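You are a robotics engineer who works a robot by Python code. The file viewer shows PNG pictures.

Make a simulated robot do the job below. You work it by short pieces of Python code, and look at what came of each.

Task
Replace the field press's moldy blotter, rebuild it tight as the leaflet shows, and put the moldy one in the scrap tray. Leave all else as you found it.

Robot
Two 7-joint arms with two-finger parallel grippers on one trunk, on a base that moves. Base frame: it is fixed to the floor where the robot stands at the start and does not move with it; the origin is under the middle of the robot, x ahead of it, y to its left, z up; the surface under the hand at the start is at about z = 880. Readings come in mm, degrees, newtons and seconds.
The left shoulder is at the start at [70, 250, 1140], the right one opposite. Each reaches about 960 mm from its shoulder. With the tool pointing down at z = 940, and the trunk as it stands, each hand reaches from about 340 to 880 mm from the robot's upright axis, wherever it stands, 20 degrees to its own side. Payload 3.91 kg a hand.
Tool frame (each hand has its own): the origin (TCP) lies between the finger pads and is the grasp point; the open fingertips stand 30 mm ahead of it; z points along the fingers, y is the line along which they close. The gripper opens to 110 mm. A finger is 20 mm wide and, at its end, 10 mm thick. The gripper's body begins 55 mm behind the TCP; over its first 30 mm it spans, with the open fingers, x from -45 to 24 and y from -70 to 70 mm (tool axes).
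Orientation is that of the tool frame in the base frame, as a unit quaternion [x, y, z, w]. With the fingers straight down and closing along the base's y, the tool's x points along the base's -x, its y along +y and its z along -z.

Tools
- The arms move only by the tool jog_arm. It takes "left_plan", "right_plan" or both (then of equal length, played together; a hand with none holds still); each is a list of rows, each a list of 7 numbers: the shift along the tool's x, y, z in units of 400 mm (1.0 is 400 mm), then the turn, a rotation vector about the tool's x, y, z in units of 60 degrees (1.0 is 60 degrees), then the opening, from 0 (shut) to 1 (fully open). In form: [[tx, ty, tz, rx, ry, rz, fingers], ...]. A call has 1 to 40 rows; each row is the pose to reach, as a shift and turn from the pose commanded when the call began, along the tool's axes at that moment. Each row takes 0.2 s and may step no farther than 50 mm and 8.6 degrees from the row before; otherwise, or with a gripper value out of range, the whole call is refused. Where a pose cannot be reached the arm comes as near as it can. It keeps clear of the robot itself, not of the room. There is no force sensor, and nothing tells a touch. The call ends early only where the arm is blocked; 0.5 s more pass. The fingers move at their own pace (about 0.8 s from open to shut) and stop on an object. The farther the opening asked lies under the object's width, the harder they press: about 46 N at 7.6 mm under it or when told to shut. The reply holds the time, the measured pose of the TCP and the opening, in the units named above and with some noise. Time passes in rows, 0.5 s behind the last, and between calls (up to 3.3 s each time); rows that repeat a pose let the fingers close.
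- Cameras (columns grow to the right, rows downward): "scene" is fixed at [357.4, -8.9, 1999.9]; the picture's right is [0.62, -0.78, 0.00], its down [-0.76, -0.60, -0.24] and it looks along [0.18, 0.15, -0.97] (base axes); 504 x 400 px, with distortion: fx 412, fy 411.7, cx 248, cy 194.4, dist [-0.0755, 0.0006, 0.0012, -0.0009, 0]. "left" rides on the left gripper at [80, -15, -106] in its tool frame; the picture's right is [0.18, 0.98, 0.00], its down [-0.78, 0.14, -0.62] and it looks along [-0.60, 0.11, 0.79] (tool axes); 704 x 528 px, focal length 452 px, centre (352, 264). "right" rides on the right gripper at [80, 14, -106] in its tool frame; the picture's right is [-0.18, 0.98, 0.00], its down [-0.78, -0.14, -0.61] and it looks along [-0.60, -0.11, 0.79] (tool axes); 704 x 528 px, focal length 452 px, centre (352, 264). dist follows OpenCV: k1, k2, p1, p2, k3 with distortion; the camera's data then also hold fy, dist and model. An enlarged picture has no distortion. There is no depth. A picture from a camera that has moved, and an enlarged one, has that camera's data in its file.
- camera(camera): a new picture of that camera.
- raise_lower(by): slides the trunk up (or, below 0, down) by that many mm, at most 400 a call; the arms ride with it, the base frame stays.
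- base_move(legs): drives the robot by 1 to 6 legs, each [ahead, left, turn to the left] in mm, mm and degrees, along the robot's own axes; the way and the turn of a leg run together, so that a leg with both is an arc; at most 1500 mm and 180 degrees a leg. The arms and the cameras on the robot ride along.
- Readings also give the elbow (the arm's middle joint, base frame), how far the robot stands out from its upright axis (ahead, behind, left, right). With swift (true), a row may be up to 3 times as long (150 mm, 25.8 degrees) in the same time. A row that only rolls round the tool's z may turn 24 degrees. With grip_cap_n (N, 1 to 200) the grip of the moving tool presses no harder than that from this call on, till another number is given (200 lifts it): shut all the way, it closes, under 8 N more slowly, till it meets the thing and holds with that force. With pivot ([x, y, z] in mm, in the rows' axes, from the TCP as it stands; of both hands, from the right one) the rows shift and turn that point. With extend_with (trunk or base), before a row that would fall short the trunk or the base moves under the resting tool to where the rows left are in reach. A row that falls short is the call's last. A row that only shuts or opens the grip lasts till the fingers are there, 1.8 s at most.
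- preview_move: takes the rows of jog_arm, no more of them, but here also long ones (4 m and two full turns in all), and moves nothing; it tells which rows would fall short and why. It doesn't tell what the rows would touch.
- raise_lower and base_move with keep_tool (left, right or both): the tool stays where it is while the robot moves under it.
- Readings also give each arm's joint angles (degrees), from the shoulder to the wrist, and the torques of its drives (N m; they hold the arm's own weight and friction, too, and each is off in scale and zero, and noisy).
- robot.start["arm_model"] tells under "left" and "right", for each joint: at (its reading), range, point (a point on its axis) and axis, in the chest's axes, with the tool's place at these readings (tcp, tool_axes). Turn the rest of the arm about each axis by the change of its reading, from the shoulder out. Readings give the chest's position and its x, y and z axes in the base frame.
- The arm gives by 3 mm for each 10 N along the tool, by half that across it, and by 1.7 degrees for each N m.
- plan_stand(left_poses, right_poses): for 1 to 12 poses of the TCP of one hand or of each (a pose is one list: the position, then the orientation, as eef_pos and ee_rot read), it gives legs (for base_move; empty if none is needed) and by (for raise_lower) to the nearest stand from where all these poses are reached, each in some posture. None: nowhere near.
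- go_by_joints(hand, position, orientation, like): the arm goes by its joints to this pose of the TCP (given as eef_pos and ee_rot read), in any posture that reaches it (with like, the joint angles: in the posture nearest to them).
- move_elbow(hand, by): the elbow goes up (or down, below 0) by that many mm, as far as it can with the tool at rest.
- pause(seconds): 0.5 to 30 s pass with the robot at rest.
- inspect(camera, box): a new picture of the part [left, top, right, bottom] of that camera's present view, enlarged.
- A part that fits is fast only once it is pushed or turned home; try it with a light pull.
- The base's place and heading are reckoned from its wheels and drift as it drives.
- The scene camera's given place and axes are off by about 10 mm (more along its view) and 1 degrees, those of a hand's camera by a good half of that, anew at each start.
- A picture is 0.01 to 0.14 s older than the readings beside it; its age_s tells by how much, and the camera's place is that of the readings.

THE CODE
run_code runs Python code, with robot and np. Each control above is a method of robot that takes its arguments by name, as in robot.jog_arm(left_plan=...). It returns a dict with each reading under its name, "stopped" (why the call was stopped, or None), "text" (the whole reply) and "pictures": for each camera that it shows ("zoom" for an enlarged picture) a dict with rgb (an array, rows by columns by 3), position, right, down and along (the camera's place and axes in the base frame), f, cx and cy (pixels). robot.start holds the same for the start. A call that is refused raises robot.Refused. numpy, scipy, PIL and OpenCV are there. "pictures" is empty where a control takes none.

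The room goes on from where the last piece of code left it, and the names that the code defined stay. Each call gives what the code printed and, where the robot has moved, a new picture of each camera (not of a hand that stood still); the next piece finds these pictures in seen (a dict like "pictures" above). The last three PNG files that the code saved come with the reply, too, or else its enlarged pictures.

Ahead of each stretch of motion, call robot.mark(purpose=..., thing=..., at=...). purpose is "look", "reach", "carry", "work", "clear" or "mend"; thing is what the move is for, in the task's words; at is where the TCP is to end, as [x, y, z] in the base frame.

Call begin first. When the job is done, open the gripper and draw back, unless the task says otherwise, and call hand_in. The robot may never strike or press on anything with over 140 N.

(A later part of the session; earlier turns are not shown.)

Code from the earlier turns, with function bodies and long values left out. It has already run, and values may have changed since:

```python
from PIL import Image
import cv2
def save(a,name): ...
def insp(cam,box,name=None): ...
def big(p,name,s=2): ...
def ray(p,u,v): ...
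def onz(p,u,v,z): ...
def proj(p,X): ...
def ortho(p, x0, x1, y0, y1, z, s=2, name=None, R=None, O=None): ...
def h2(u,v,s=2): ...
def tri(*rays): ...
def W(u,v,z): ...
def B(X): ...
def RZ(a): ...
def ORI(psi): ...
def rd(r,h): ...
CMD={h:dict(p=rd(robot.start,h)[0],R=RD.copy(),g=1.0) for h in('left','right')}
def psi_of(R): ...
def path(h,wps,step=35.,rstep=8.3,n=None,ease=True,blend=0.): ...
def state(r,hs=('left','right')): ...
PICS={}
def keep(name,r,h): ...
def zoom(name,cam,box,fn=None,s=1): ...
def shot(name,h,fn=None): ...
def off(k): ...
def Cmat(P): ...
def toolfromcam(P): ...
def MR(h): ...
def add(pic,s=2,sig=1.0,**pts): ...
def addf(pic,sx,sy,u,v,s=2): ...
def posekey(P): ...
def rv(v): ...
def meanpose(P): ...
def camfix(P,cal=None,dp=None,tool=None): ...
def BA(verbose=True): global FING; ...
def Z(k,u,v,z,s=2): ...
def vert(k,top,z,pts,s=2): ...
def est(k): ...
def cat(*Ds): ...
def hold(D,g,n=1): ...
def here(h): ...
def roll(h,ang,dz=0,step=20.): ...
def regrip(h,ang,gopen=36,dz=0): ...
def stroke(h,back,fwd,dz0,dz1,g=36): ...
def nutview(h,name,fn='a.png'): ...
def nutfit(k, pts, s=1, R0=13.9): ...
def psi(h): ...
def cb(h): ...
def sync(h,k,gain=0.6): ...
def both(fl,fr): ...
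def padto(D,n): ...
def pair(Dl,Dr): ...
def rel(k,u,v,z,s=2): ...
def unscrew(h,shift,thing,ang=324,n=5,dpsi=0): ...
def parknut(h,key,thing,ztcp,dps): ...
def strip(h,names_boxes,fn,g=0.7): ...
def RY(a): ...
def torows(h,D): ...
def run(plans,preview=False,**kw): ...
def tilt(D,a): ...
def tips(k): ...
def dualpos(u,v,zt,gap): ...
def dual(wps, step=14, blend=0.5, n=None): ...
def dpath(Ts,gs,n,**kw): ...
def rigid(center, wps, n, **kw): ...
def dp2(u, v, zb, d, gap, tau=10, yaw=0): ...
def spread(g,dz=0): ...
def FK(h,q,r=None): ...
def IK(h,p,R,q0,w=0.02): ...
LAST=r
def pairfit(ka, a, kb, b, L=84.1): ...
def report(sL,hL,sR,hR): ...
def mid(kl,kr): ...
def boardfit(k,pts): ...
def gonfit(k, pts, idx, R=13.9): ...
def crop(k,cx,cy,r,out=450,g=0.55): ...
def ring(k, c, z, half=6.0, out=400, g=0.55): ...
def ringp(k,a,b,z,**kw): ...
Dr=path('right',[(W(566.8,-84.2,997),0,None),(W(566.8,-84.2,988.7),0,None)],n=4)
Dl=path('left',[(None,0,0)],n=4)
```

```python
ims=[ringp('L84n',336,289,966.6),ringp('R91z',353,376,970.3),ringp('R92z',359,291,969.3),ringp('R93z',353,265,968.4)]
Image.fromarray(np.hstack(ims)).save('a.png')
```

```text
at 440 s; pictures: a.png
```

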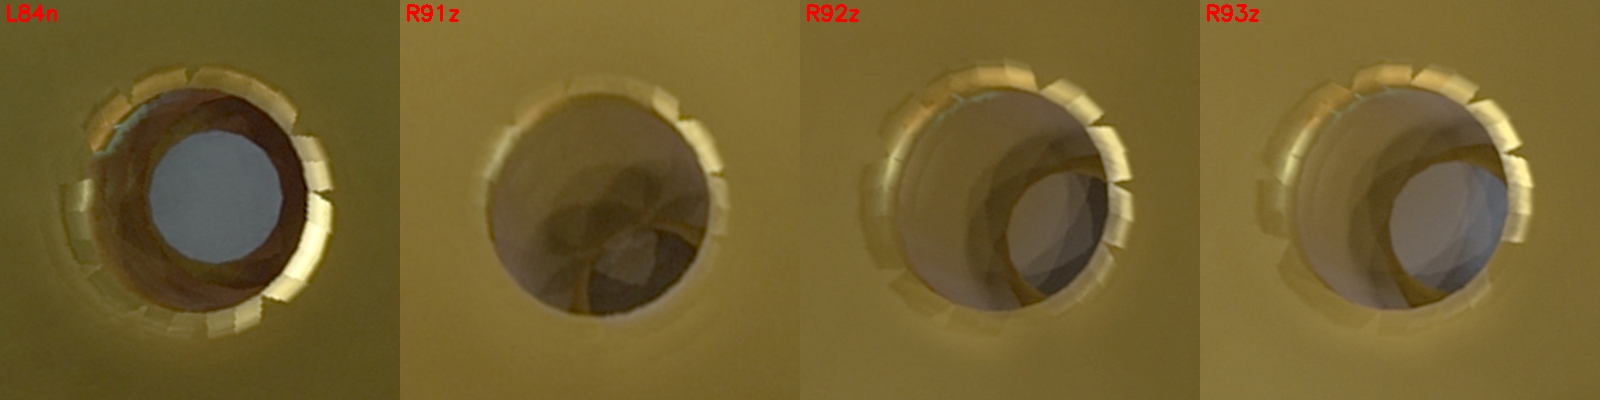

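```python
def rr(k,a,b,z):
    im=ringp(k,a,b,z,half=5.0,out=500,g=0.45)
    c=Z(k,a,b,z,1); cam=B(camfix(PICS[k])['position']) if False else B(PICS[k]['position'])
    dv=cam-c; print(k,'tan',np.hypot(dv[0],dv[1])/dv[2],'dir px',np.round([-dv[1],-dv[0]]/np.hypot(dv[0],dv[1]),2))
    for t in range(0,500,50):
        cv2.line(im,(t,494),(t,499),(255,255,255),1); cv2.line(im,(0,t),(5,t),(255,255,255),1)
    return im
ims=[rr('L80z',351,368,969.8),rr('L81z',353,366,967.2),rr('L88z',351,279,966.6),rr('R5a',341,327,966.6),rr('R92z',359,291,969.3),rr('R93z',353,265,968.4)]
Image.fromarray(np.vstack([np.hstack(ims[:3]),np.hstack(ims[3:])])).save('a.png')
```

```text
L80z tan 0.6579769596606475 dir px [ 0.9  -0.43]
L81z tan 0.6536133434049359 dir px [ 0.95 -0.3 ]
L88z tan 0.6672172882369822 dir px [ 0.69 -0.72]
R5a tan 0.664476421460091 dir px [ 1.   -0.09]
R92z tan 0.6638271419598509 dir px [0.91 0.42]
R93z tan 0.6622808495854411 dir px [0.9  0.44]
at 440 s; pictures: a.png
```

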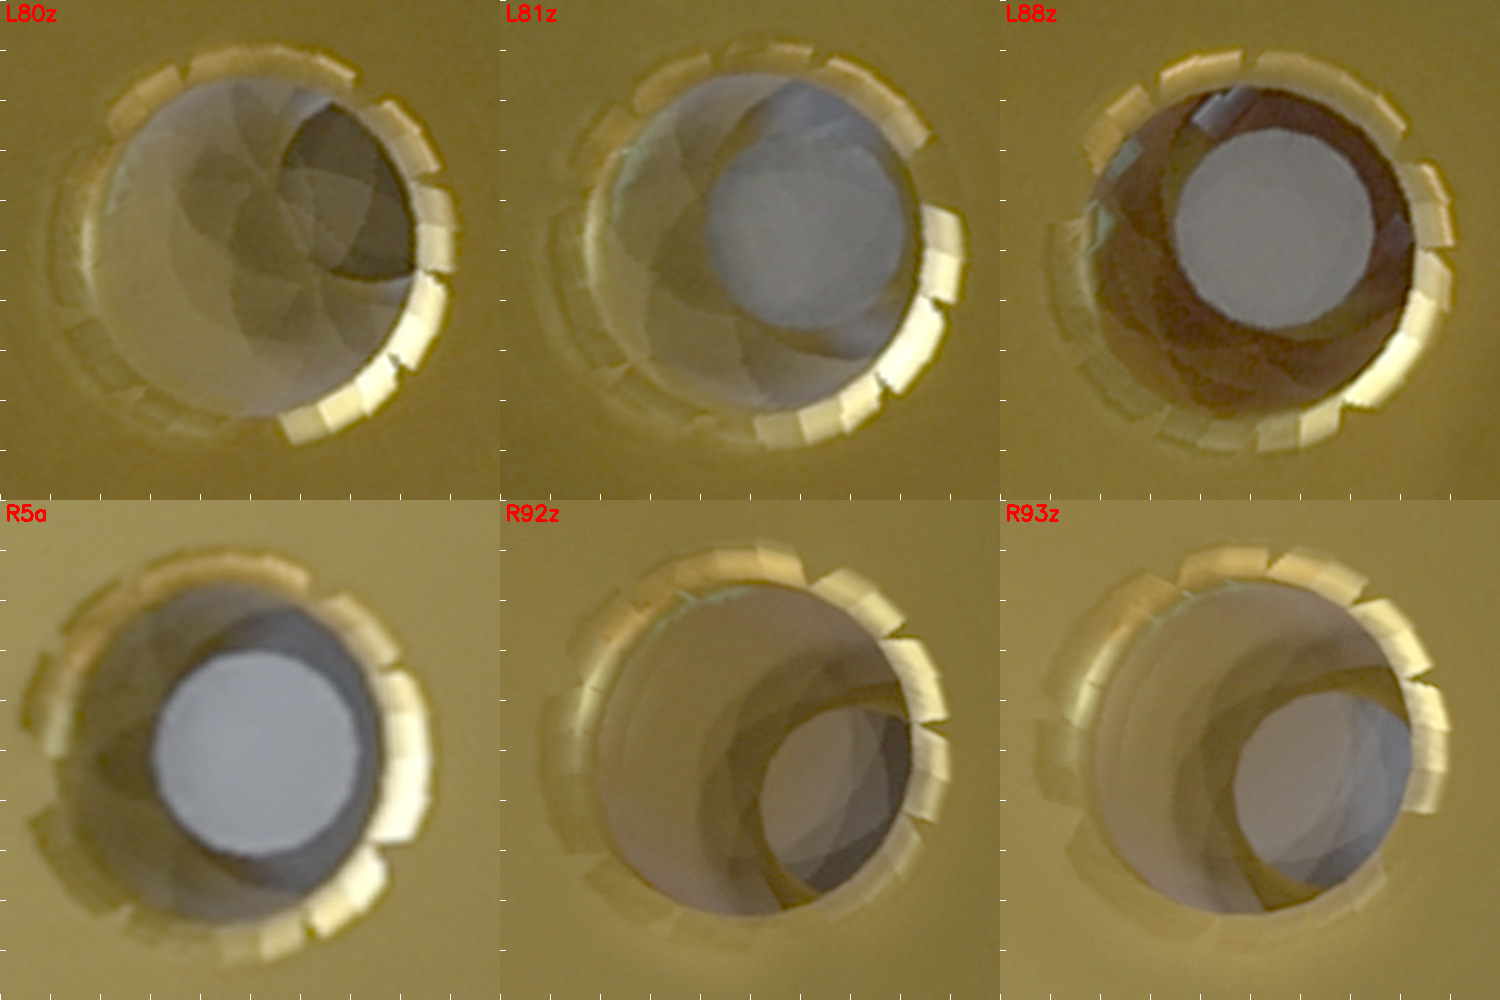

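```python
def shifted(D,du,dv):
    D=D.copy(); D[1:,:3]+=W(du,dv,0)-W(0,0,0); return D
run({'right':shifted(stroke('right',330,-330,0,-0.8),-0.3,0.9)})
zoom('R94z','right',[300,170,390,250],'b.png'); print(est('R94z'))
```

```text
right B [566.7 -82.3 985.8] err [0.2 1.  0.4] rot [-0.   0.   0.2] psi 74.9 w 26.3 j [90.1, 4.1, -86.3, 83.4, -90.5, 93.6, 165.8] tq [26.96, 1.67, 10.85, 1.53, 0.08, 0.6, 0.53]
(array([567.32, -82.63, 985.86]), np.float64(75.0158878750431), array([0.01, 0.01]))
at 448 s; pictures: scene, b.png
```

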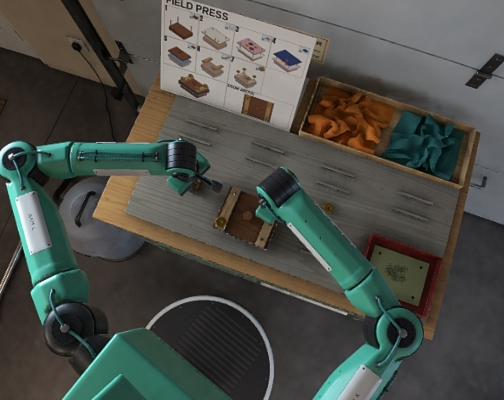

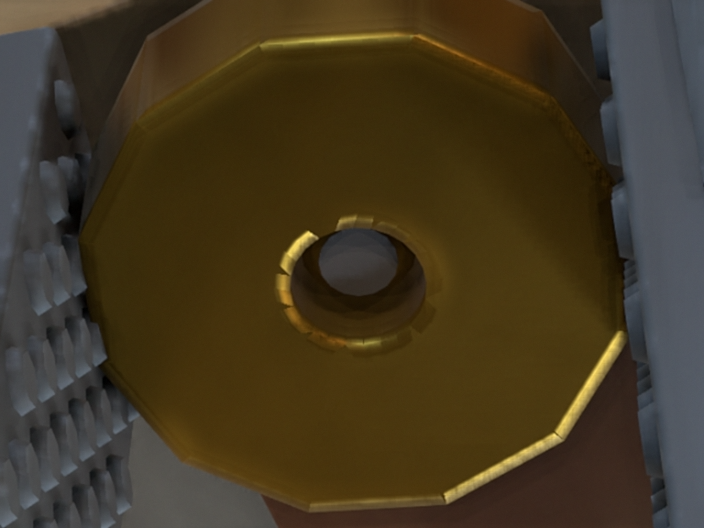

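```python
T7={'left':-0.03,'right':0.56}
def tq7(h): return abs(LAST[h+'_joint torques'][6]-T7[h])
def snug(h,steps,lim=0.55):
    for a in steps:
        j=LAST[h+'_joint angles'][6]
        if (h=='right' and j+a>170) or (h=='left' and j-a<-170): print('wrist limit'); return False
        if tq7(h)>0.12: a=min(a,7)
        run({h:roll(h,-a,-a/360.,22) if a>22 else np.array([np.r_[CMD[h]['p'],-a,0]])})
        if tq7(h)>lim: print('tight',tq7(h)); return True
    return False
run({'right':stroke('right',330,-198,0,-0.4)})
zoom('R95z','right',[300,170,390,250],'b.png'); print(est('R95z'),tq7('right'))
Image.fromarray(rr('R95z',355,280,967)).save('a.png')
```

```text
right B [567.7 -81.5 983.6] err [ 1.2  1.8 -1.4] rot [-0.1 -0.2  0. ] psi -153.2 w 26.5 j [90.2, 4.1, -86.5, 83.5, -90.6, 93.3, 34.0] tq [26.3, 2.01, 10.53, 1.89, 0.35, 1.07, 0.52]
(array([567.04, -82.01, 983.69]), np.float64(-153.0922572451614), array([ 0.25, -0.08])) 0.040000000000000036
R95z tan 0.6502874597230764 dir px [-0.29 -0.96]
at 455 s; pictures: scene, right, b.png, a.png
```

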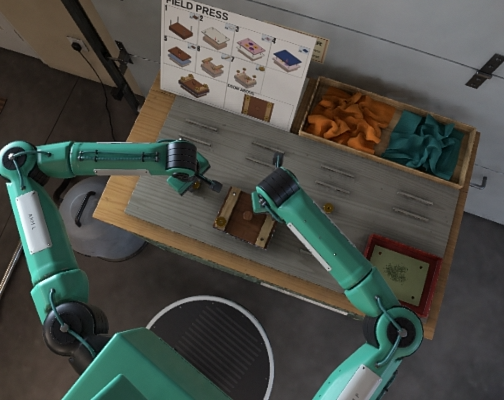

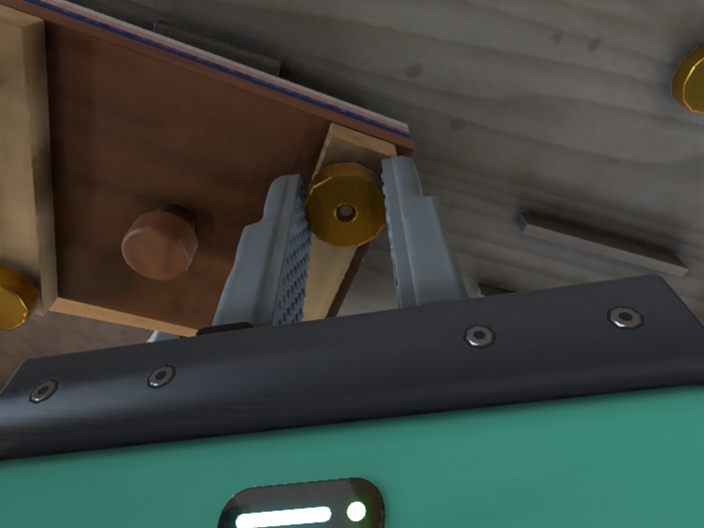

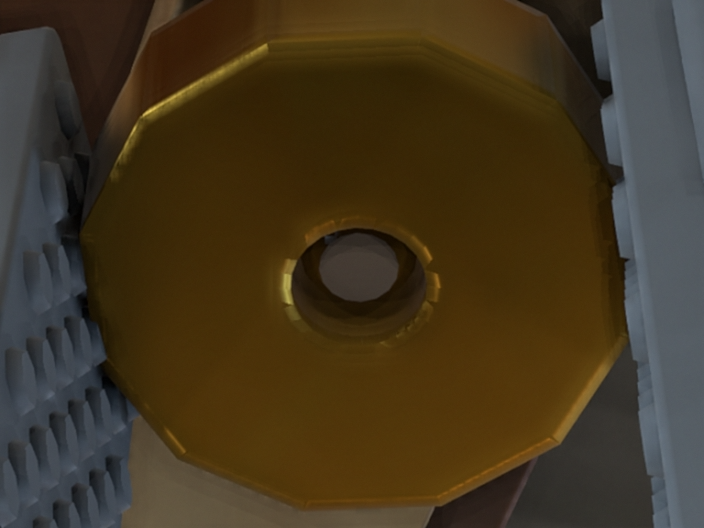

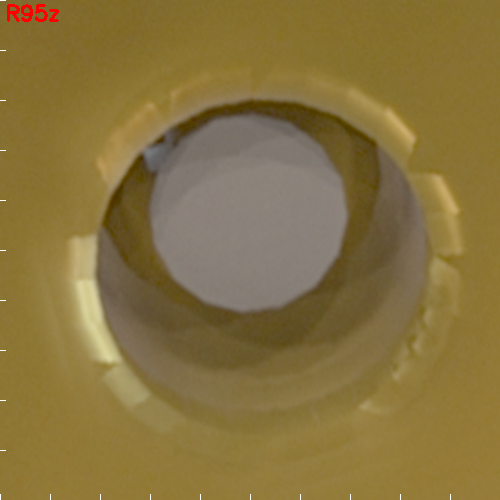

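```python
ok=snug('right',[66,22,22,22])
zoom('R96z','right',[300,170,390,250],'b.png'); print(est('R96z'),tq7('right'))
Image.fromarray(rr('R96z',355,280,967)).save('a.png')
```

```text
right B [567.3 -82.2 985.7] err [0.8 1.1 0.9] rot [-0.2 -0.3  0.2] psi 141.0 w 26.5 j [90.2, 4.2, -86.4, 83.7, -90.7, 93.4, 100.0] tq [27.74, 1.8, 11.35, 2.22, 0.37, 1.0, 0.61]
right B [567.2 -82.2 985.7] err [0.7 1.1 0.9] rot [ 0.1 -0.2  0.2] psi 118.9 w 26.5 j [90.1, 4.1, -86.4, 83.5, -90.7, 93.4, 121.9] tq [26.34, 0.51, 11.37, 1.95, 0.39, 0.23, 0.62]
right B [567.1 -82.3 985.6] err [0.6 1.  0.8] rot [-0.2 -0.1  0.1] psi 96.8 w 26.5 j [90.1, 4.1, -86.3, 83.5, -90.7, 93.5, 144.0] tq [27.9, -0.08, 11.88, 1.88, 0.26, 0.26, 0.63]
right B [566.9 -82.1 985.4] err [0.4 1.2 0.6] rot [-0.1 -0.2 -0.2] psi 74.6 w 26.5 j [90.1, 4.1, -86.3, 83.5, -90.7, 93.5, 166.2] tq [26.95, -0.69, 10.94, 1.95, 0.31, 0.42, 0.62]
(array([566.6 , -82.26, 984.91]), np.float64(74.74226013109387), array([ 0.19, -0.07])) 0.05999999999999994
R96z tan 0.6686601873068215 dir px [0.9  0.44]
at 458 s; pictures: scene, right, b.png, a.png
```

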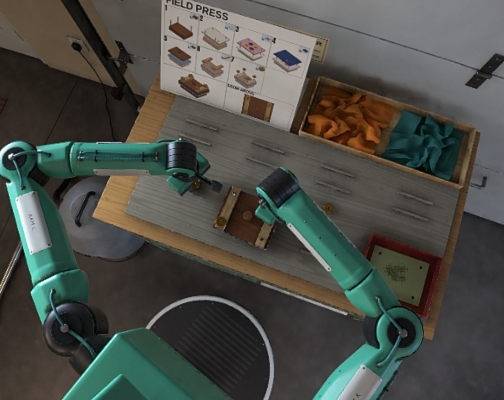

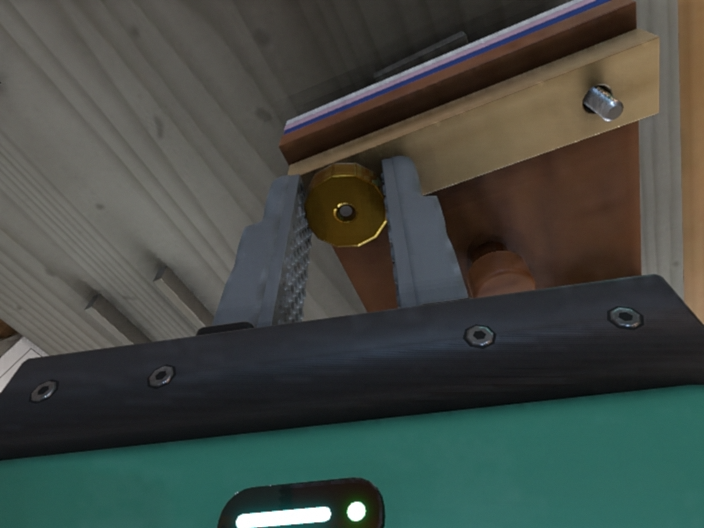

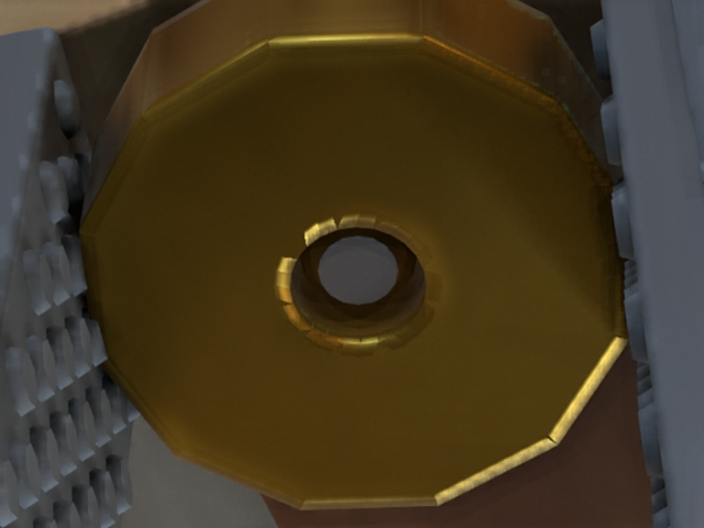

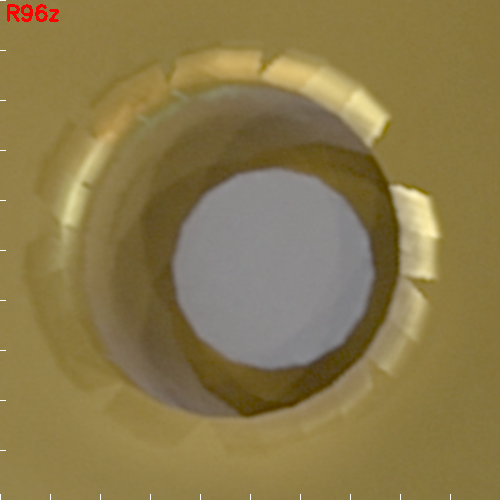

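```python
run({'right':stroke('right',180,-22,0,0)})
print(tq7('right'))
ok=tq7('right')>0.55 or snug('right',[20,20,20,20,20,20,20])
zoom('R97z','right',[300,170,390,250],'b.png'); print(est('R97z'),tq7('right'),ok)
Image.fromarray(rr('R97z',355,280,967)).save('a.png')
```

```text
right B [567.  -81.7 985.8] err [0.5 1.6 1. ] rot [-0.2 -0.2  0.4] psi -126.9 w 26.2 j [90.5, 4.2, -86.8, 83.6, -90.3, 93.1, 7.9] tq [26.78, 1.74, 10.59, 2.2, 0.48, 0.98, 0.59]
0.029999999999999916
right B [565.4 -80.8 984.5] err [-1.1  2.5 -0.3] rot [-0.1 -0.2  0.6] psi -146.7 w 26.2 j [90.5, 4.2, -86.8, 83.7, -90.3, 93.1, 27.6] tq [26.68, 1.77, 10.72, 2.23, 0.41, 0.94, 0.61]
right B [565.4 -80.8 984.5] err [-1.1  2.5 -0.3] rot [-0.1 -0.2  0.4] psi -166.8 w 26.2 j [90.5, 4.2, -86.8, 83.7, -90.4, 93.1, 48.0] tq [26.81, 1.7, 10.46, 2.34, 0.51, 1.01, 0.64]
right B [565.4 -80.8 984.5] err [-1.1  2.5 -0.3] rot [ 0.1 -0.   0.3] psi -186.9 w 26.2 j [90.4, 4.2, -86.7, 83.6, -90.3, 93.1, 67.9] tq [26.55, 1.85, 10.58, 2.18, 0.44, 1.06, 0.55]
right B [565.4 -80.7 984.3] err [-1.1  2.6 -0.5] rot [-0.  -0.1  0.3] psi 153.0 w 26.2 j [90.4, 4.2, -86.8, 83.5, -90.3, 93.1, 87.8] tq [25.91, 2.09, 9.93, 0.31, -0.12, 0.81, 0.65]
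right B [565.5 -80.6 984.3] err [-1.   2.7 -0.5] rot [-0.  -0.3  0.4] psi 133.1 w 26.2 j [90.4, 4.2, -86.8, 83.6, -90.3, 93.1, 107.8] tq [26.66, 2.13, 10.47, 2.04, 0.41, 1.0, 0.69]
right B [565.5 -80.6 984.3] err [-1.   2.7 -0.5] rot [-0.1 -0.2  0.4] psi 126.1 w 26.2 j [90.4, 4.1, -86.8, 83.6, -90.3, 93.1, 114.8] tq [26.6, 1.57, 10.17, 2.2, 0.47, 1.02, 0.78]
right B [565.5 -80.6 984.2] err [-1.   2.7 -0.6] rot [-0.1 -0.1  0.6] psi 119.3 w 26.2 j [90.4, 4.1, -86.8, 83.6, -90.3, 93.1, 121.6] tq [25.34, 1.1, 9.46, 1.7, 0.53, 1.15, 0.82]
(array([566.08, -81.49, 984.41]), np.float64(119.39022259502036), array([ 0.09, -0.12])) 0.2599999999999999 False
R97z tan 0.6647941931302357 dir px [ 0.94 -0.33]
at 466 s; pictures: scene, right, b.png, a.png
```

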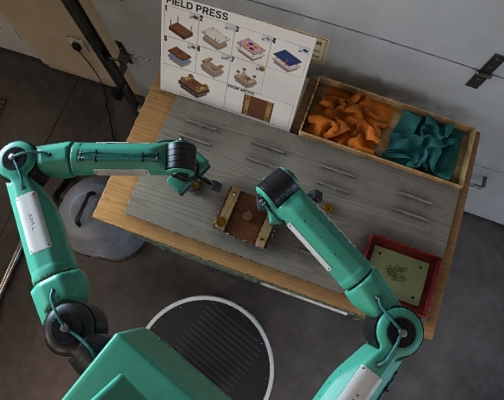

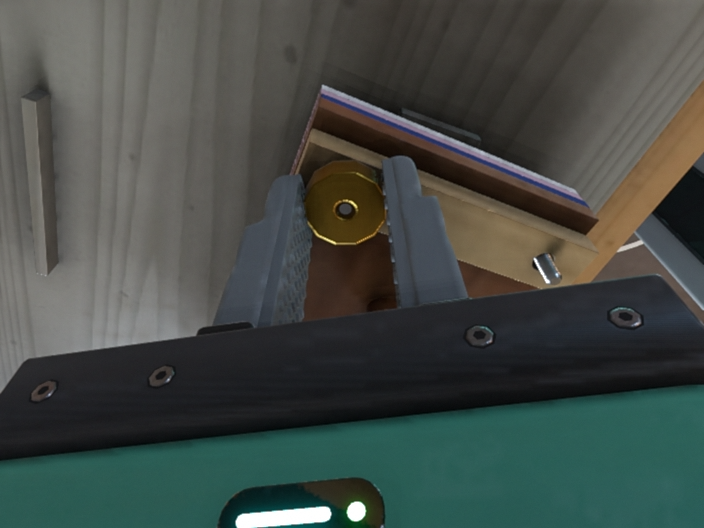

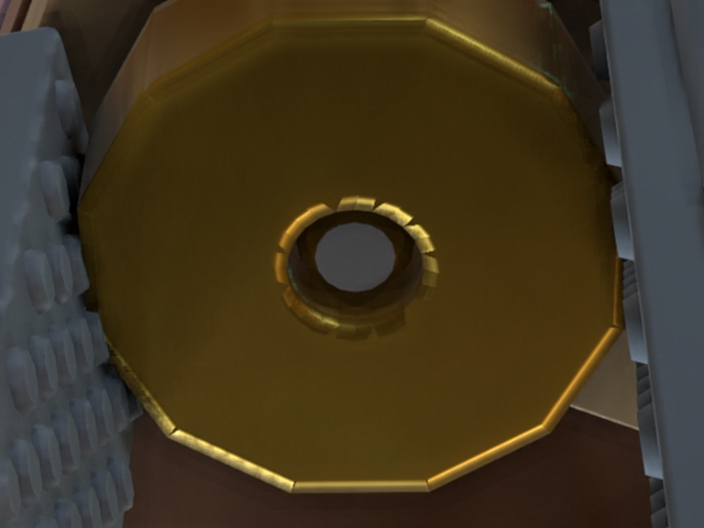

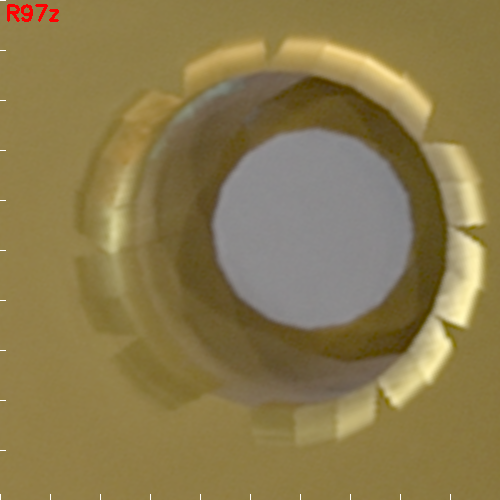

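```python
def snug(h,steps,lim=0.65):
    for a in steps:
        j=LAST[h+'_joint angles'][6]
        if (h=='right' and j+a>170) or (h=='left' and j-a<-170): print('wrist limit'); return False
        run({h:roll(h,-a,-a/360.,22) if a>22 else np.array([np.r_[CMD[h]['p'],-a,0]])})
        if tq7(h)>lim: print('tight',tq7(h)); return True
    return False
ok=snug('right',[16,16,15])
zoom('R98z','right',[300,170,390,250],'b.png'); print(est('R98z'),tq7('right'),ok)
Image.fromarray(rr('R98z',355,265,967)).save('a.png')
```

```text
right B [565.6 -80.5 984.2] err [-0.9  2.8 -0.6] rot [-0.2 -0.2  0.9] psi 103.6 w 26.2 j [90.4, 4.0, -86.8, 83.4, -90.3, 93.2, 137.3] tq [25.57, 1.35, 9.88, 0.89, 0.27, 0.84, 1.02]
right B [565.5 -80.6 984.2] err [-1.   2.7 -0.6] rot [ 0.2 -0.1  0.6] psi 87.3 w 26.8 j [90.3, 4.2, -86.6, 83.6, -90.3, 93.0, 153.5] tq [26.87, 2.56, 10.08, 1.65, 0.25, 1.2, 0.91]
right B [565.5 -81.1 984.2] err [-1.   2.2 -0.6] rot [ 0.1 -0.2  0.4] psi 72.1 w 25.8 j [90.4, 4.2, -86.7, 83.6, -90.4, 93.0, 168.8] tq [27.18, 0.44, 10.74, 1.06, 0.23, 0.64, 0.53]
(array([565.92, -81.86, 984.45]), np.float64(72.2573533016227), array([0.16, 0.14])) 0.030000000000000027 False
R98z tan 0.662503722062611 dir px [0.89 0.46]
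at 468 s; pictures: scene, right, b.png, a.png
```

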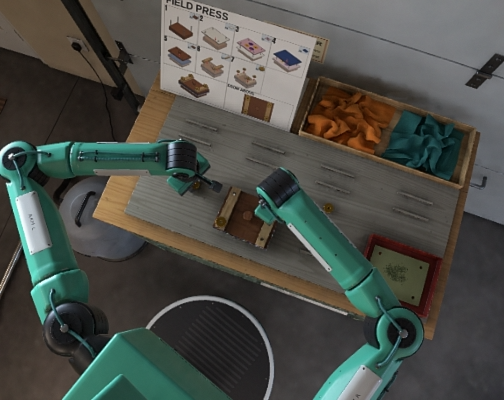

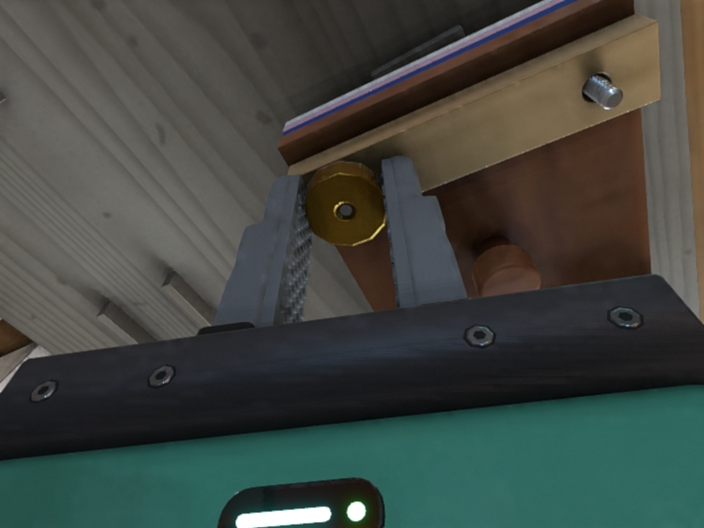

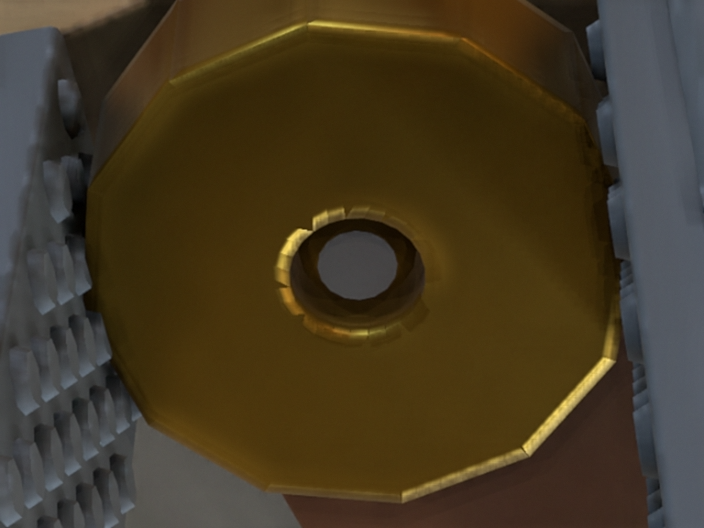

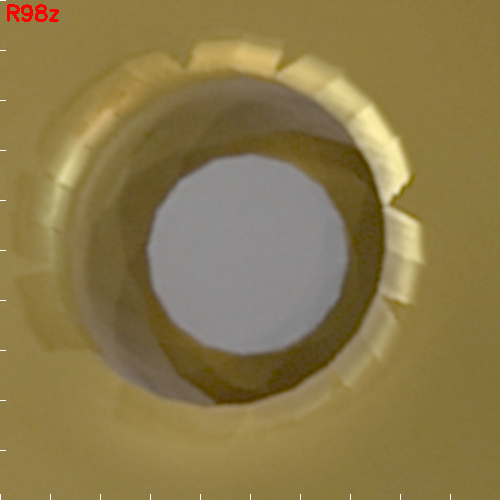

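```python
pn=Z('R89',20,69,905,1); print(pn)
robot.mark(purpose='clear',thing='nut',at=[float(x) for x in W(566.5,-83,1008)])
run({'right':path('right',[(None,0,42)],n=1)})
robot.mark(purpose='carry',thing='nut',at=[float(x) for x in W(571,33,1022)])
Dr=path('right',[(W(566.5,-83.3,1010),45,None),(W(pn[0]-8,pn[1]+16,1003),215,40),(W(pn[0],pn[1]-1,955),50,None)],step=25,rstep=22,blend=1.0)
Dl=path('left',[(W(574.7,158,1000),0,None),(W(573,110,1024),2,None),(W(571,33.5,1022),3,None)],n=11,blend=1.5)
l0=np.r_[CMD['left']['p'],0,0]
Dl=np.vstack([np.tile(l0,(len(Dr)-11,1)),Dl])
print(np.array([np.r_[B(a[:3]),a[3],B(b[:3]),b[3]] for a,b in zip(Dl,Dr)]).round(0))
run(pair(Dl,Dr),swift=True)
shot('L99','left'); shot('R99','right')
print(est('L99'),est('R99'))
zoom('L99z','left',[297,135,417,265],'a.png')
```

```text
[ 633.23 -221.26  905.  ]
right B [564.8 -81.  984.2] err [-1.7  2.3 -0.6] rot [ 0.2 -0.2  0.3] psi 72.1 w 42.1 j [90.4, 4.2, -86.7, 83.6, -90.3, 93.1, 168.9] tq [26.84, 1.36, 10.99, 0.44, -0.17, 0.38, 0.53]
[[ 575.  158.  923.    0.  567.  -83.  991.   11.]
 [ 575.  158.  923.    0.  567.  -84. 1002.   32.]
 [ 575.  158.  923.    0.  569.  -89. 1008.   53.]
 [ 575.  158.  923.    0.  574. -100. 1009.   74.]
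 [ 575.  158.  923.    0.  580. -111. 1008.   95.]
 [ 575.  158.  935.    0.  586. -123. 1008.  115.]
 [ 575.  158.  955.    0.  591. -135. 1007.  136.]
 [ 575.  154.  974.    0.  597. -147. 1006.  157.]
 [ 574.  147.  991.    0.  603. -159. 1006.  178.]
 [ 574.  137. 1004.    1.  608. -170. 1005.  199.]
 [ 573.  121. 1014.    2.  614. -182. 1004.  219.]
 [ 573.  103. 1019.    2.  620. -194. 1004.  240.]
 [ 572.   82. 1022.    3.  625. -205.  997.  261.]
 [ 572.   62. 1023.    4.  629. -213.  982.  282.]
 [ 571.   41. 1022.    5.  632. -220.  962.  303.]
 [ 571.   33. 1022.    5.  633. -222.  955.  310.]]
left B [ 571.3   32.7 1022.9] err [ 0.3 -0.8  0.9] rot [-0.3 -0.3 -0. ] psi 71.8 w 26.8 j [92.9, 48.2, -83.4, 112.7, 94.8, -97.1, 155.3] tq [19.79, 0.04, 10.29, -0.03, 0.03, 0.18, -0.08]
right B [ 632.7 -220.5  954.3] err [-0.5  1.8 -0.7] rot [0.1 0.5 0.4] psi 22.1 w 40.6 j [88.2, 12.9, -87.4, 72.9, -92.1, 91.6, -160.7] tq [29.87, 1.13, 10.6, 1.11, -0.21, 0.45, 0.59]
(array([ 570.84,   32.67, 1022.33]), np.float64(71.75248083667441), array([ 0.19, -0.19])) (array([ 633.42, -220.85,  953.79]), np.float64(22.182856129973956), array([-0.47,  0.11]))
at 472 s; pictures: scene, right, left, a.png
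```

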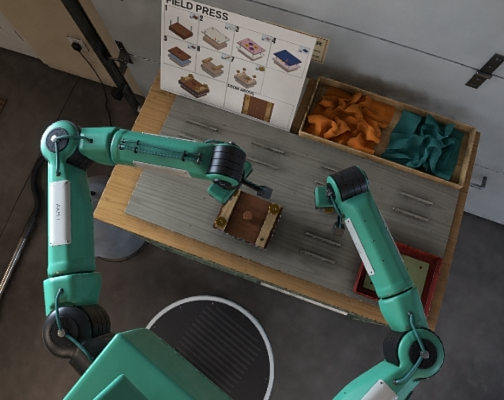

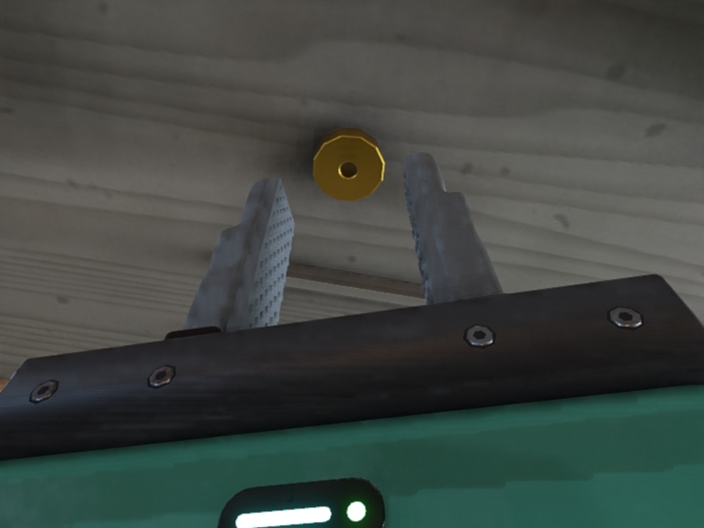

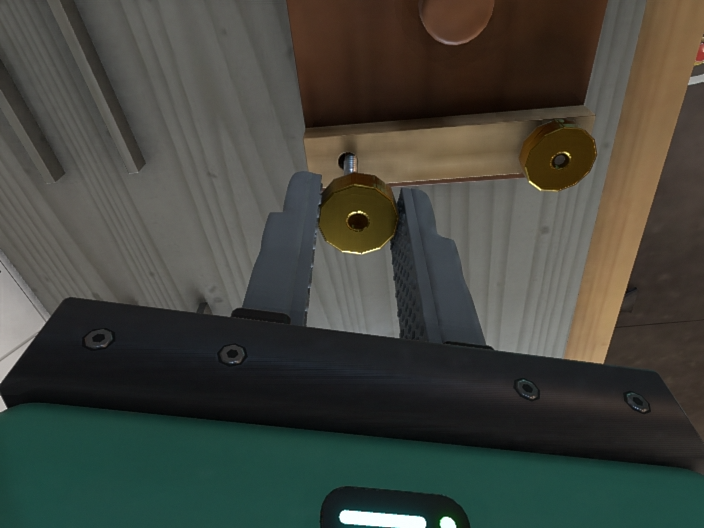

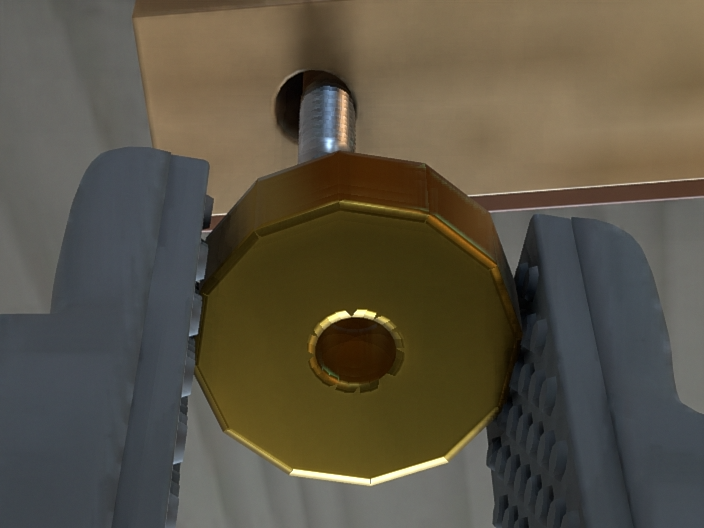

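```python
e=est('L99z')[0]
print(e,'nut',Z('L99z',356,351,e[2]-17.1,1),'stud',Z('L99z',327,111,952,1),'FL',Z('L99',560.5,159.5,965.5,1))
print(est('R99')[0],Z('R99',348,170,905,1))
print(cb('right'),cb('left'))
```

```text
[ 570.84   32.67 1022.33] nut [ 570.63   31.47 1005.23] stud [574.    34.37 952.  ] FL [489.41  38.73 965.5 ]
[ 633.42 -220.85  953.79] [ 633.6  -219.78  905.  ]
[ 633.23 -222.26  955.  ] [ 571.    33.5 1022. ]
at 472 s; pictures: none, as the robot has not moved
```

```python
robot.mark(purpose='carry',thing='nut',at=[float(x) for x in W(574.2,35.6,998)])
Dl=path('left',[(W(574.0,36.3,1012),3,None),(W(574.0,36.3,998.3),3,None)],n=4)
Dr=path('right',[(W(633.3,-221.6,923.5),0,None)],n=4)
run(pair(Dl,Dr))
shot('L100','left'); shot('R100','right')
print(est('L100'),est('R100'))
zoom('L100z','left',[297,135,417,265],'a.png')
zoom('R100z','right',[285,150,405,270],'b.png')
```

```text
left B [573.6  35.  997.4] err [-0.4 -1.3 -0.9] rot [-0.3  0.1 -0.3] psi 77.6 w 26.8 j [90.6, 48.7, -84.4, 112.7, 92.6, -95.1, 160.2] tq [19.93, -0.08, 10.25, 0.61, 0.03, 0.17, -0.04]
right B [ 632.9 -219.5  923.2] err [-0.4  2.1 -0.3] rot [0.3 0.5 0.1] psi 21.8 w 40.6 j [86.0, 12.6, -88.7, 72.5, -93.7, 89.3, -160.5] tq [29.64, 0.63, 10.5, 0.78, -0.26, 0.26, 0.51]
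(array([574.14,  35.04, 997.78]), np.float64(77.49488541535196), array([-0.06, -0.32])) (array([ 633.17, -219.68,  923.14]), np.float64(21.940026472437694), array([-0.44,  0.23]))
at 473 s; pictures: scene, right, left, a.png, b.png
```

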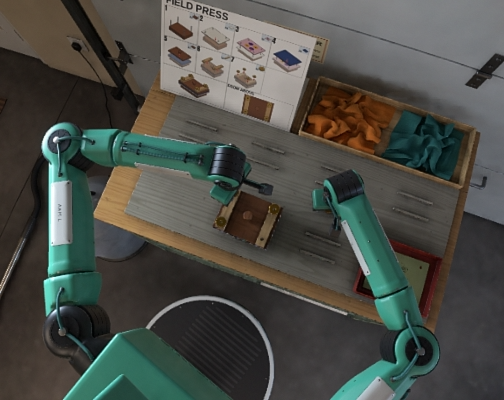

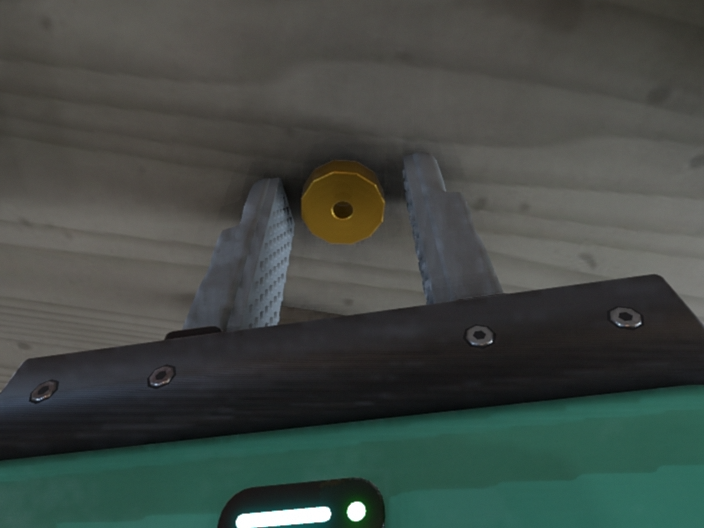

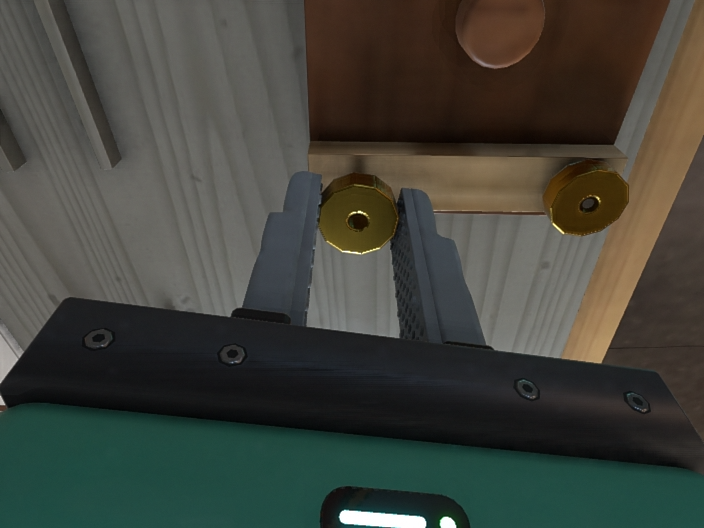

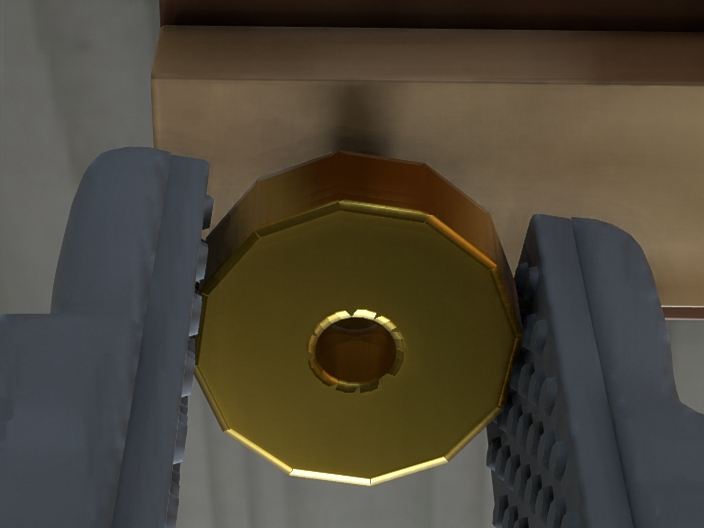

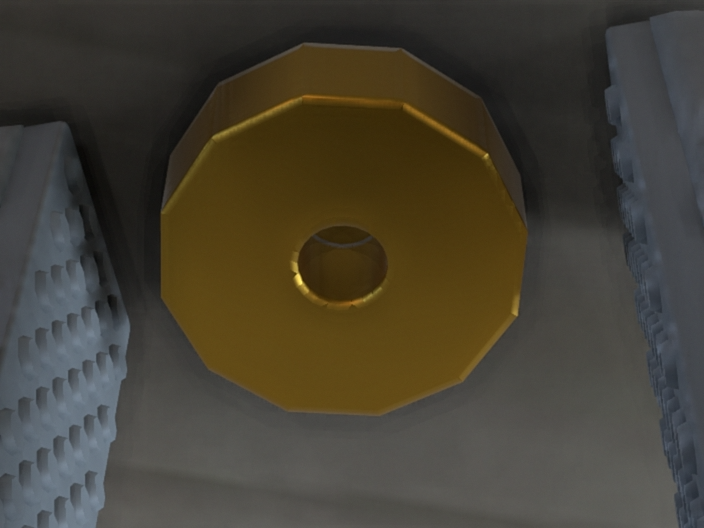

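```python
e=est('L100z')[0]
print(e,'nut',Z('L100z',356,351,e[2]-17.1,1),'FL',Z('L100',589,203.5,965.5,1))
print(rel('R100z',341,265,905,1))
```

```text
[574.14  35.04 997.78] nut [573.97  33.78 980.68] FL [489.08  39.15 965.5 ]
[  0.47  -0.83 -18.14]
at 473 s; pictures: none, as the robot has not moved
```

```python
robot.mark(purpose='carry',thing='nut',at=[float(x) for x in W(574,35.8,988.5)])
Dl=path('left',[(W(573.9,37.0,997),0,None),(W(573.9,37.0,988.6),0,None)],n=4)
Dr=path('right',[(None,0,0)],n=4); Dr[:,4]=0
run(pair(Dl,Dr))
shot('L101','left'); shot('R101','right')
print(est('L101'),est('R101'))
zoom('L101z','left',[297,135,417,265],'a.png')
zoom('R101z','right',[285,150,405,270],'b.png')
```

```text
left B [573.7  36.2 988.7] err [-0.2 -0.8  0.1] rot [-0.3  0.2 -0.3] psi 77.5 w 26.8 j [89.7, 48.9, -84.8, 112.8, 91.8, -94.4, 160.0] tq [20.05, 1.05, 10.52, -0.23, -0.43, 0.19, -0.03]
right B [ 633.1 -219.4  923.1] err [-0.2  2.2 -0.4] rot [0.2 0.  0.2] psi 22.0 w 25.1 j [85.9, 12.8, -88.6, 72.7, -93.9, 88.9, -160.4] tq [30.08, 0.57, 10.66, 1.17, -0.2, 0.35, 0.54]
(array([573.74,  35.81, 987.99]), np.float64(77.40660850798616), array([-0.21, -0.28])) (array([ 633.1 , -219.76,  923.15]), np.float64(22.019842844029505), array([0.01, 0.21]))
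at 475 s; pictures: scene, right, left, a.png, b.png
```

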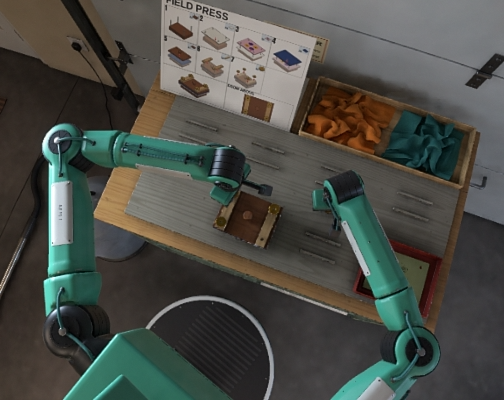

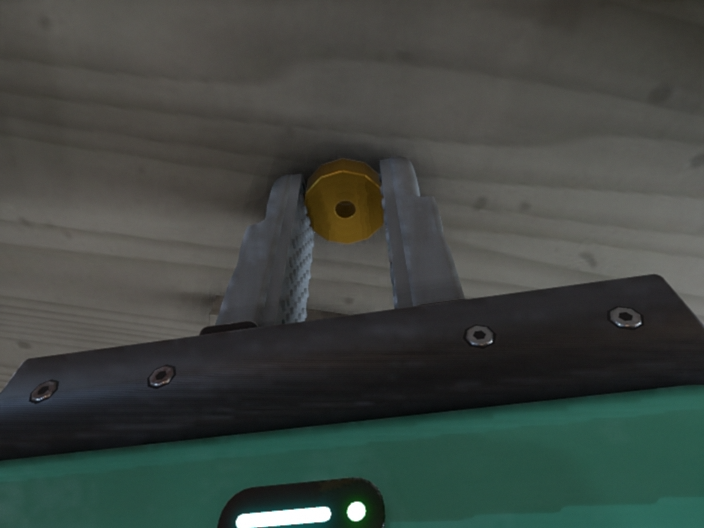

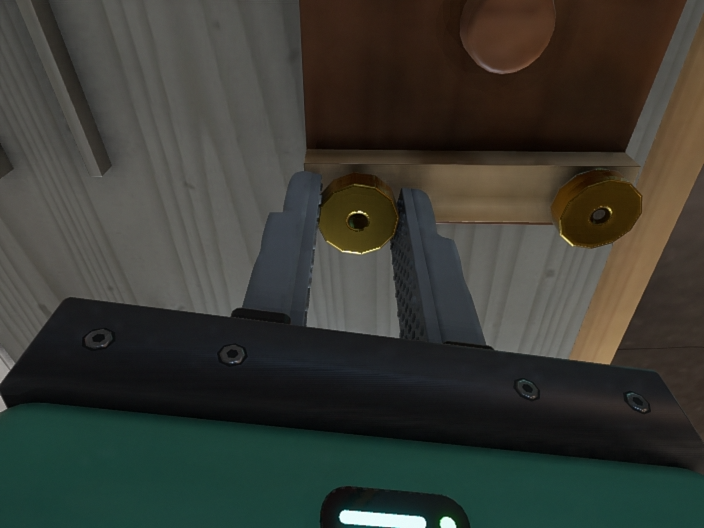

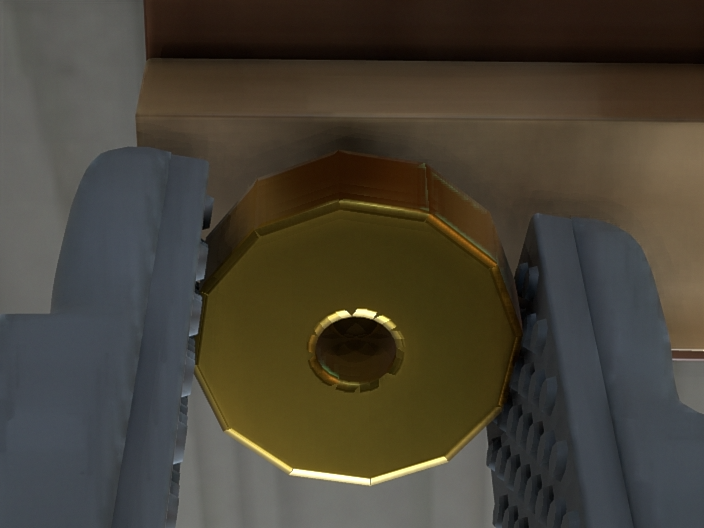

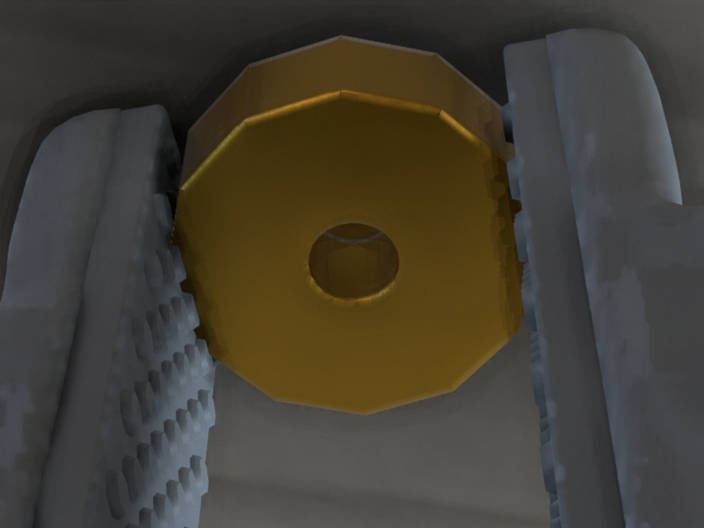

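```python
robot.mark(purpose='work',thing='nut',at=[float(x) for x in W(573.7,34.7,985)])
o=W(-0.2,-1.2,0)-W(0,0,0)
D=roll('left',-327,-1.9,22)
for r in D:
    t=np.radians(r[3]); r[0]+=o[0]-(np.cos(t)*o[0]-np.sin(t)*o[1]); r[1]+=o[1]-(np.sin(t)*o[0]+np.cos(t)*o[1])
run({'left':D})
zoom('L102z','left',[312,180,402,260]); print(est('L102z'))
c=cb('left'); 
run({'left':shifted(stroke('left',330,-330,0,-0.8),573.7-c[0],35.6-c[1])})
zoom('L103z','left',[312,180,402,260]); print(est('L103z'))
run({'left':stroke('left',330,-330,0,-0.8)})
zoom('L104z','left',[312,180,402,260],'b.png'); print(est('L104z'))
Image.fromarray(np.hstack([rr('L102z',355,270,969.7),rr('L103z',355,275,968.8),rr('L104z',355,275,967.9)])).save('a.png')
```

```text
left B [573.6  35.1 986.8] err [ 0.4 -1.8  0.1] rot [-0.1  0.1 -0. ] psi 110.8 w 26.8 j [89.0, 48.8, -83.5, 112.9, 91.5, -95.4, -166.6] tq [18.41, 0.49, 9.33, 0.03, -0.25, 0.05, -0.08]
(array([573.24,  35.84, 986.69]), np.float64(110.70022839677131), array([-0.05, -0.06]))
left B [573.6  35.4 986.2] err [-0.1 -0.2  0.3] rot [ 0.2  0.2 -0.2] psi 110.7 w 25.0 j [87.8, 48.5, -82.8, 112.8, 90.8, -95.9, -166.6] tq [21.14, 0.39, 11.32, -0.26, -0.61, 0.47, -0.03]
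(array([574.19,  35.93, 985.58]), np.float64(110.6017687443478), array([-0.17,  0.18]))
left B [572.6  34.9 984.9] err [-1.1 -0.7 -0.2] rot [ 0.2  0.2 -0.3] psi 110.6 w 26.1 j [89.4, 48.5, -83.8, 112.6, 91.8, -95.5, -166.8] tq [20.07, 0.93, 10.31, -1.7, -0.83, -0.15, -0.05]
(array([573.24,  35.49, 984.75]), np.float64(110.49203833492973), array([-0.19,  0.14]))
L102z tan 0.6418576673707731 dir px [ 0.86 -0.51]
L103z tan 0.6595752501432065 dir px [ 0.85 -0.52]
L104z tan 0.655734439637204 dir px [ 0.85 -0.52]
at 494 s; pictures: scene, left, b.png, a.png
```

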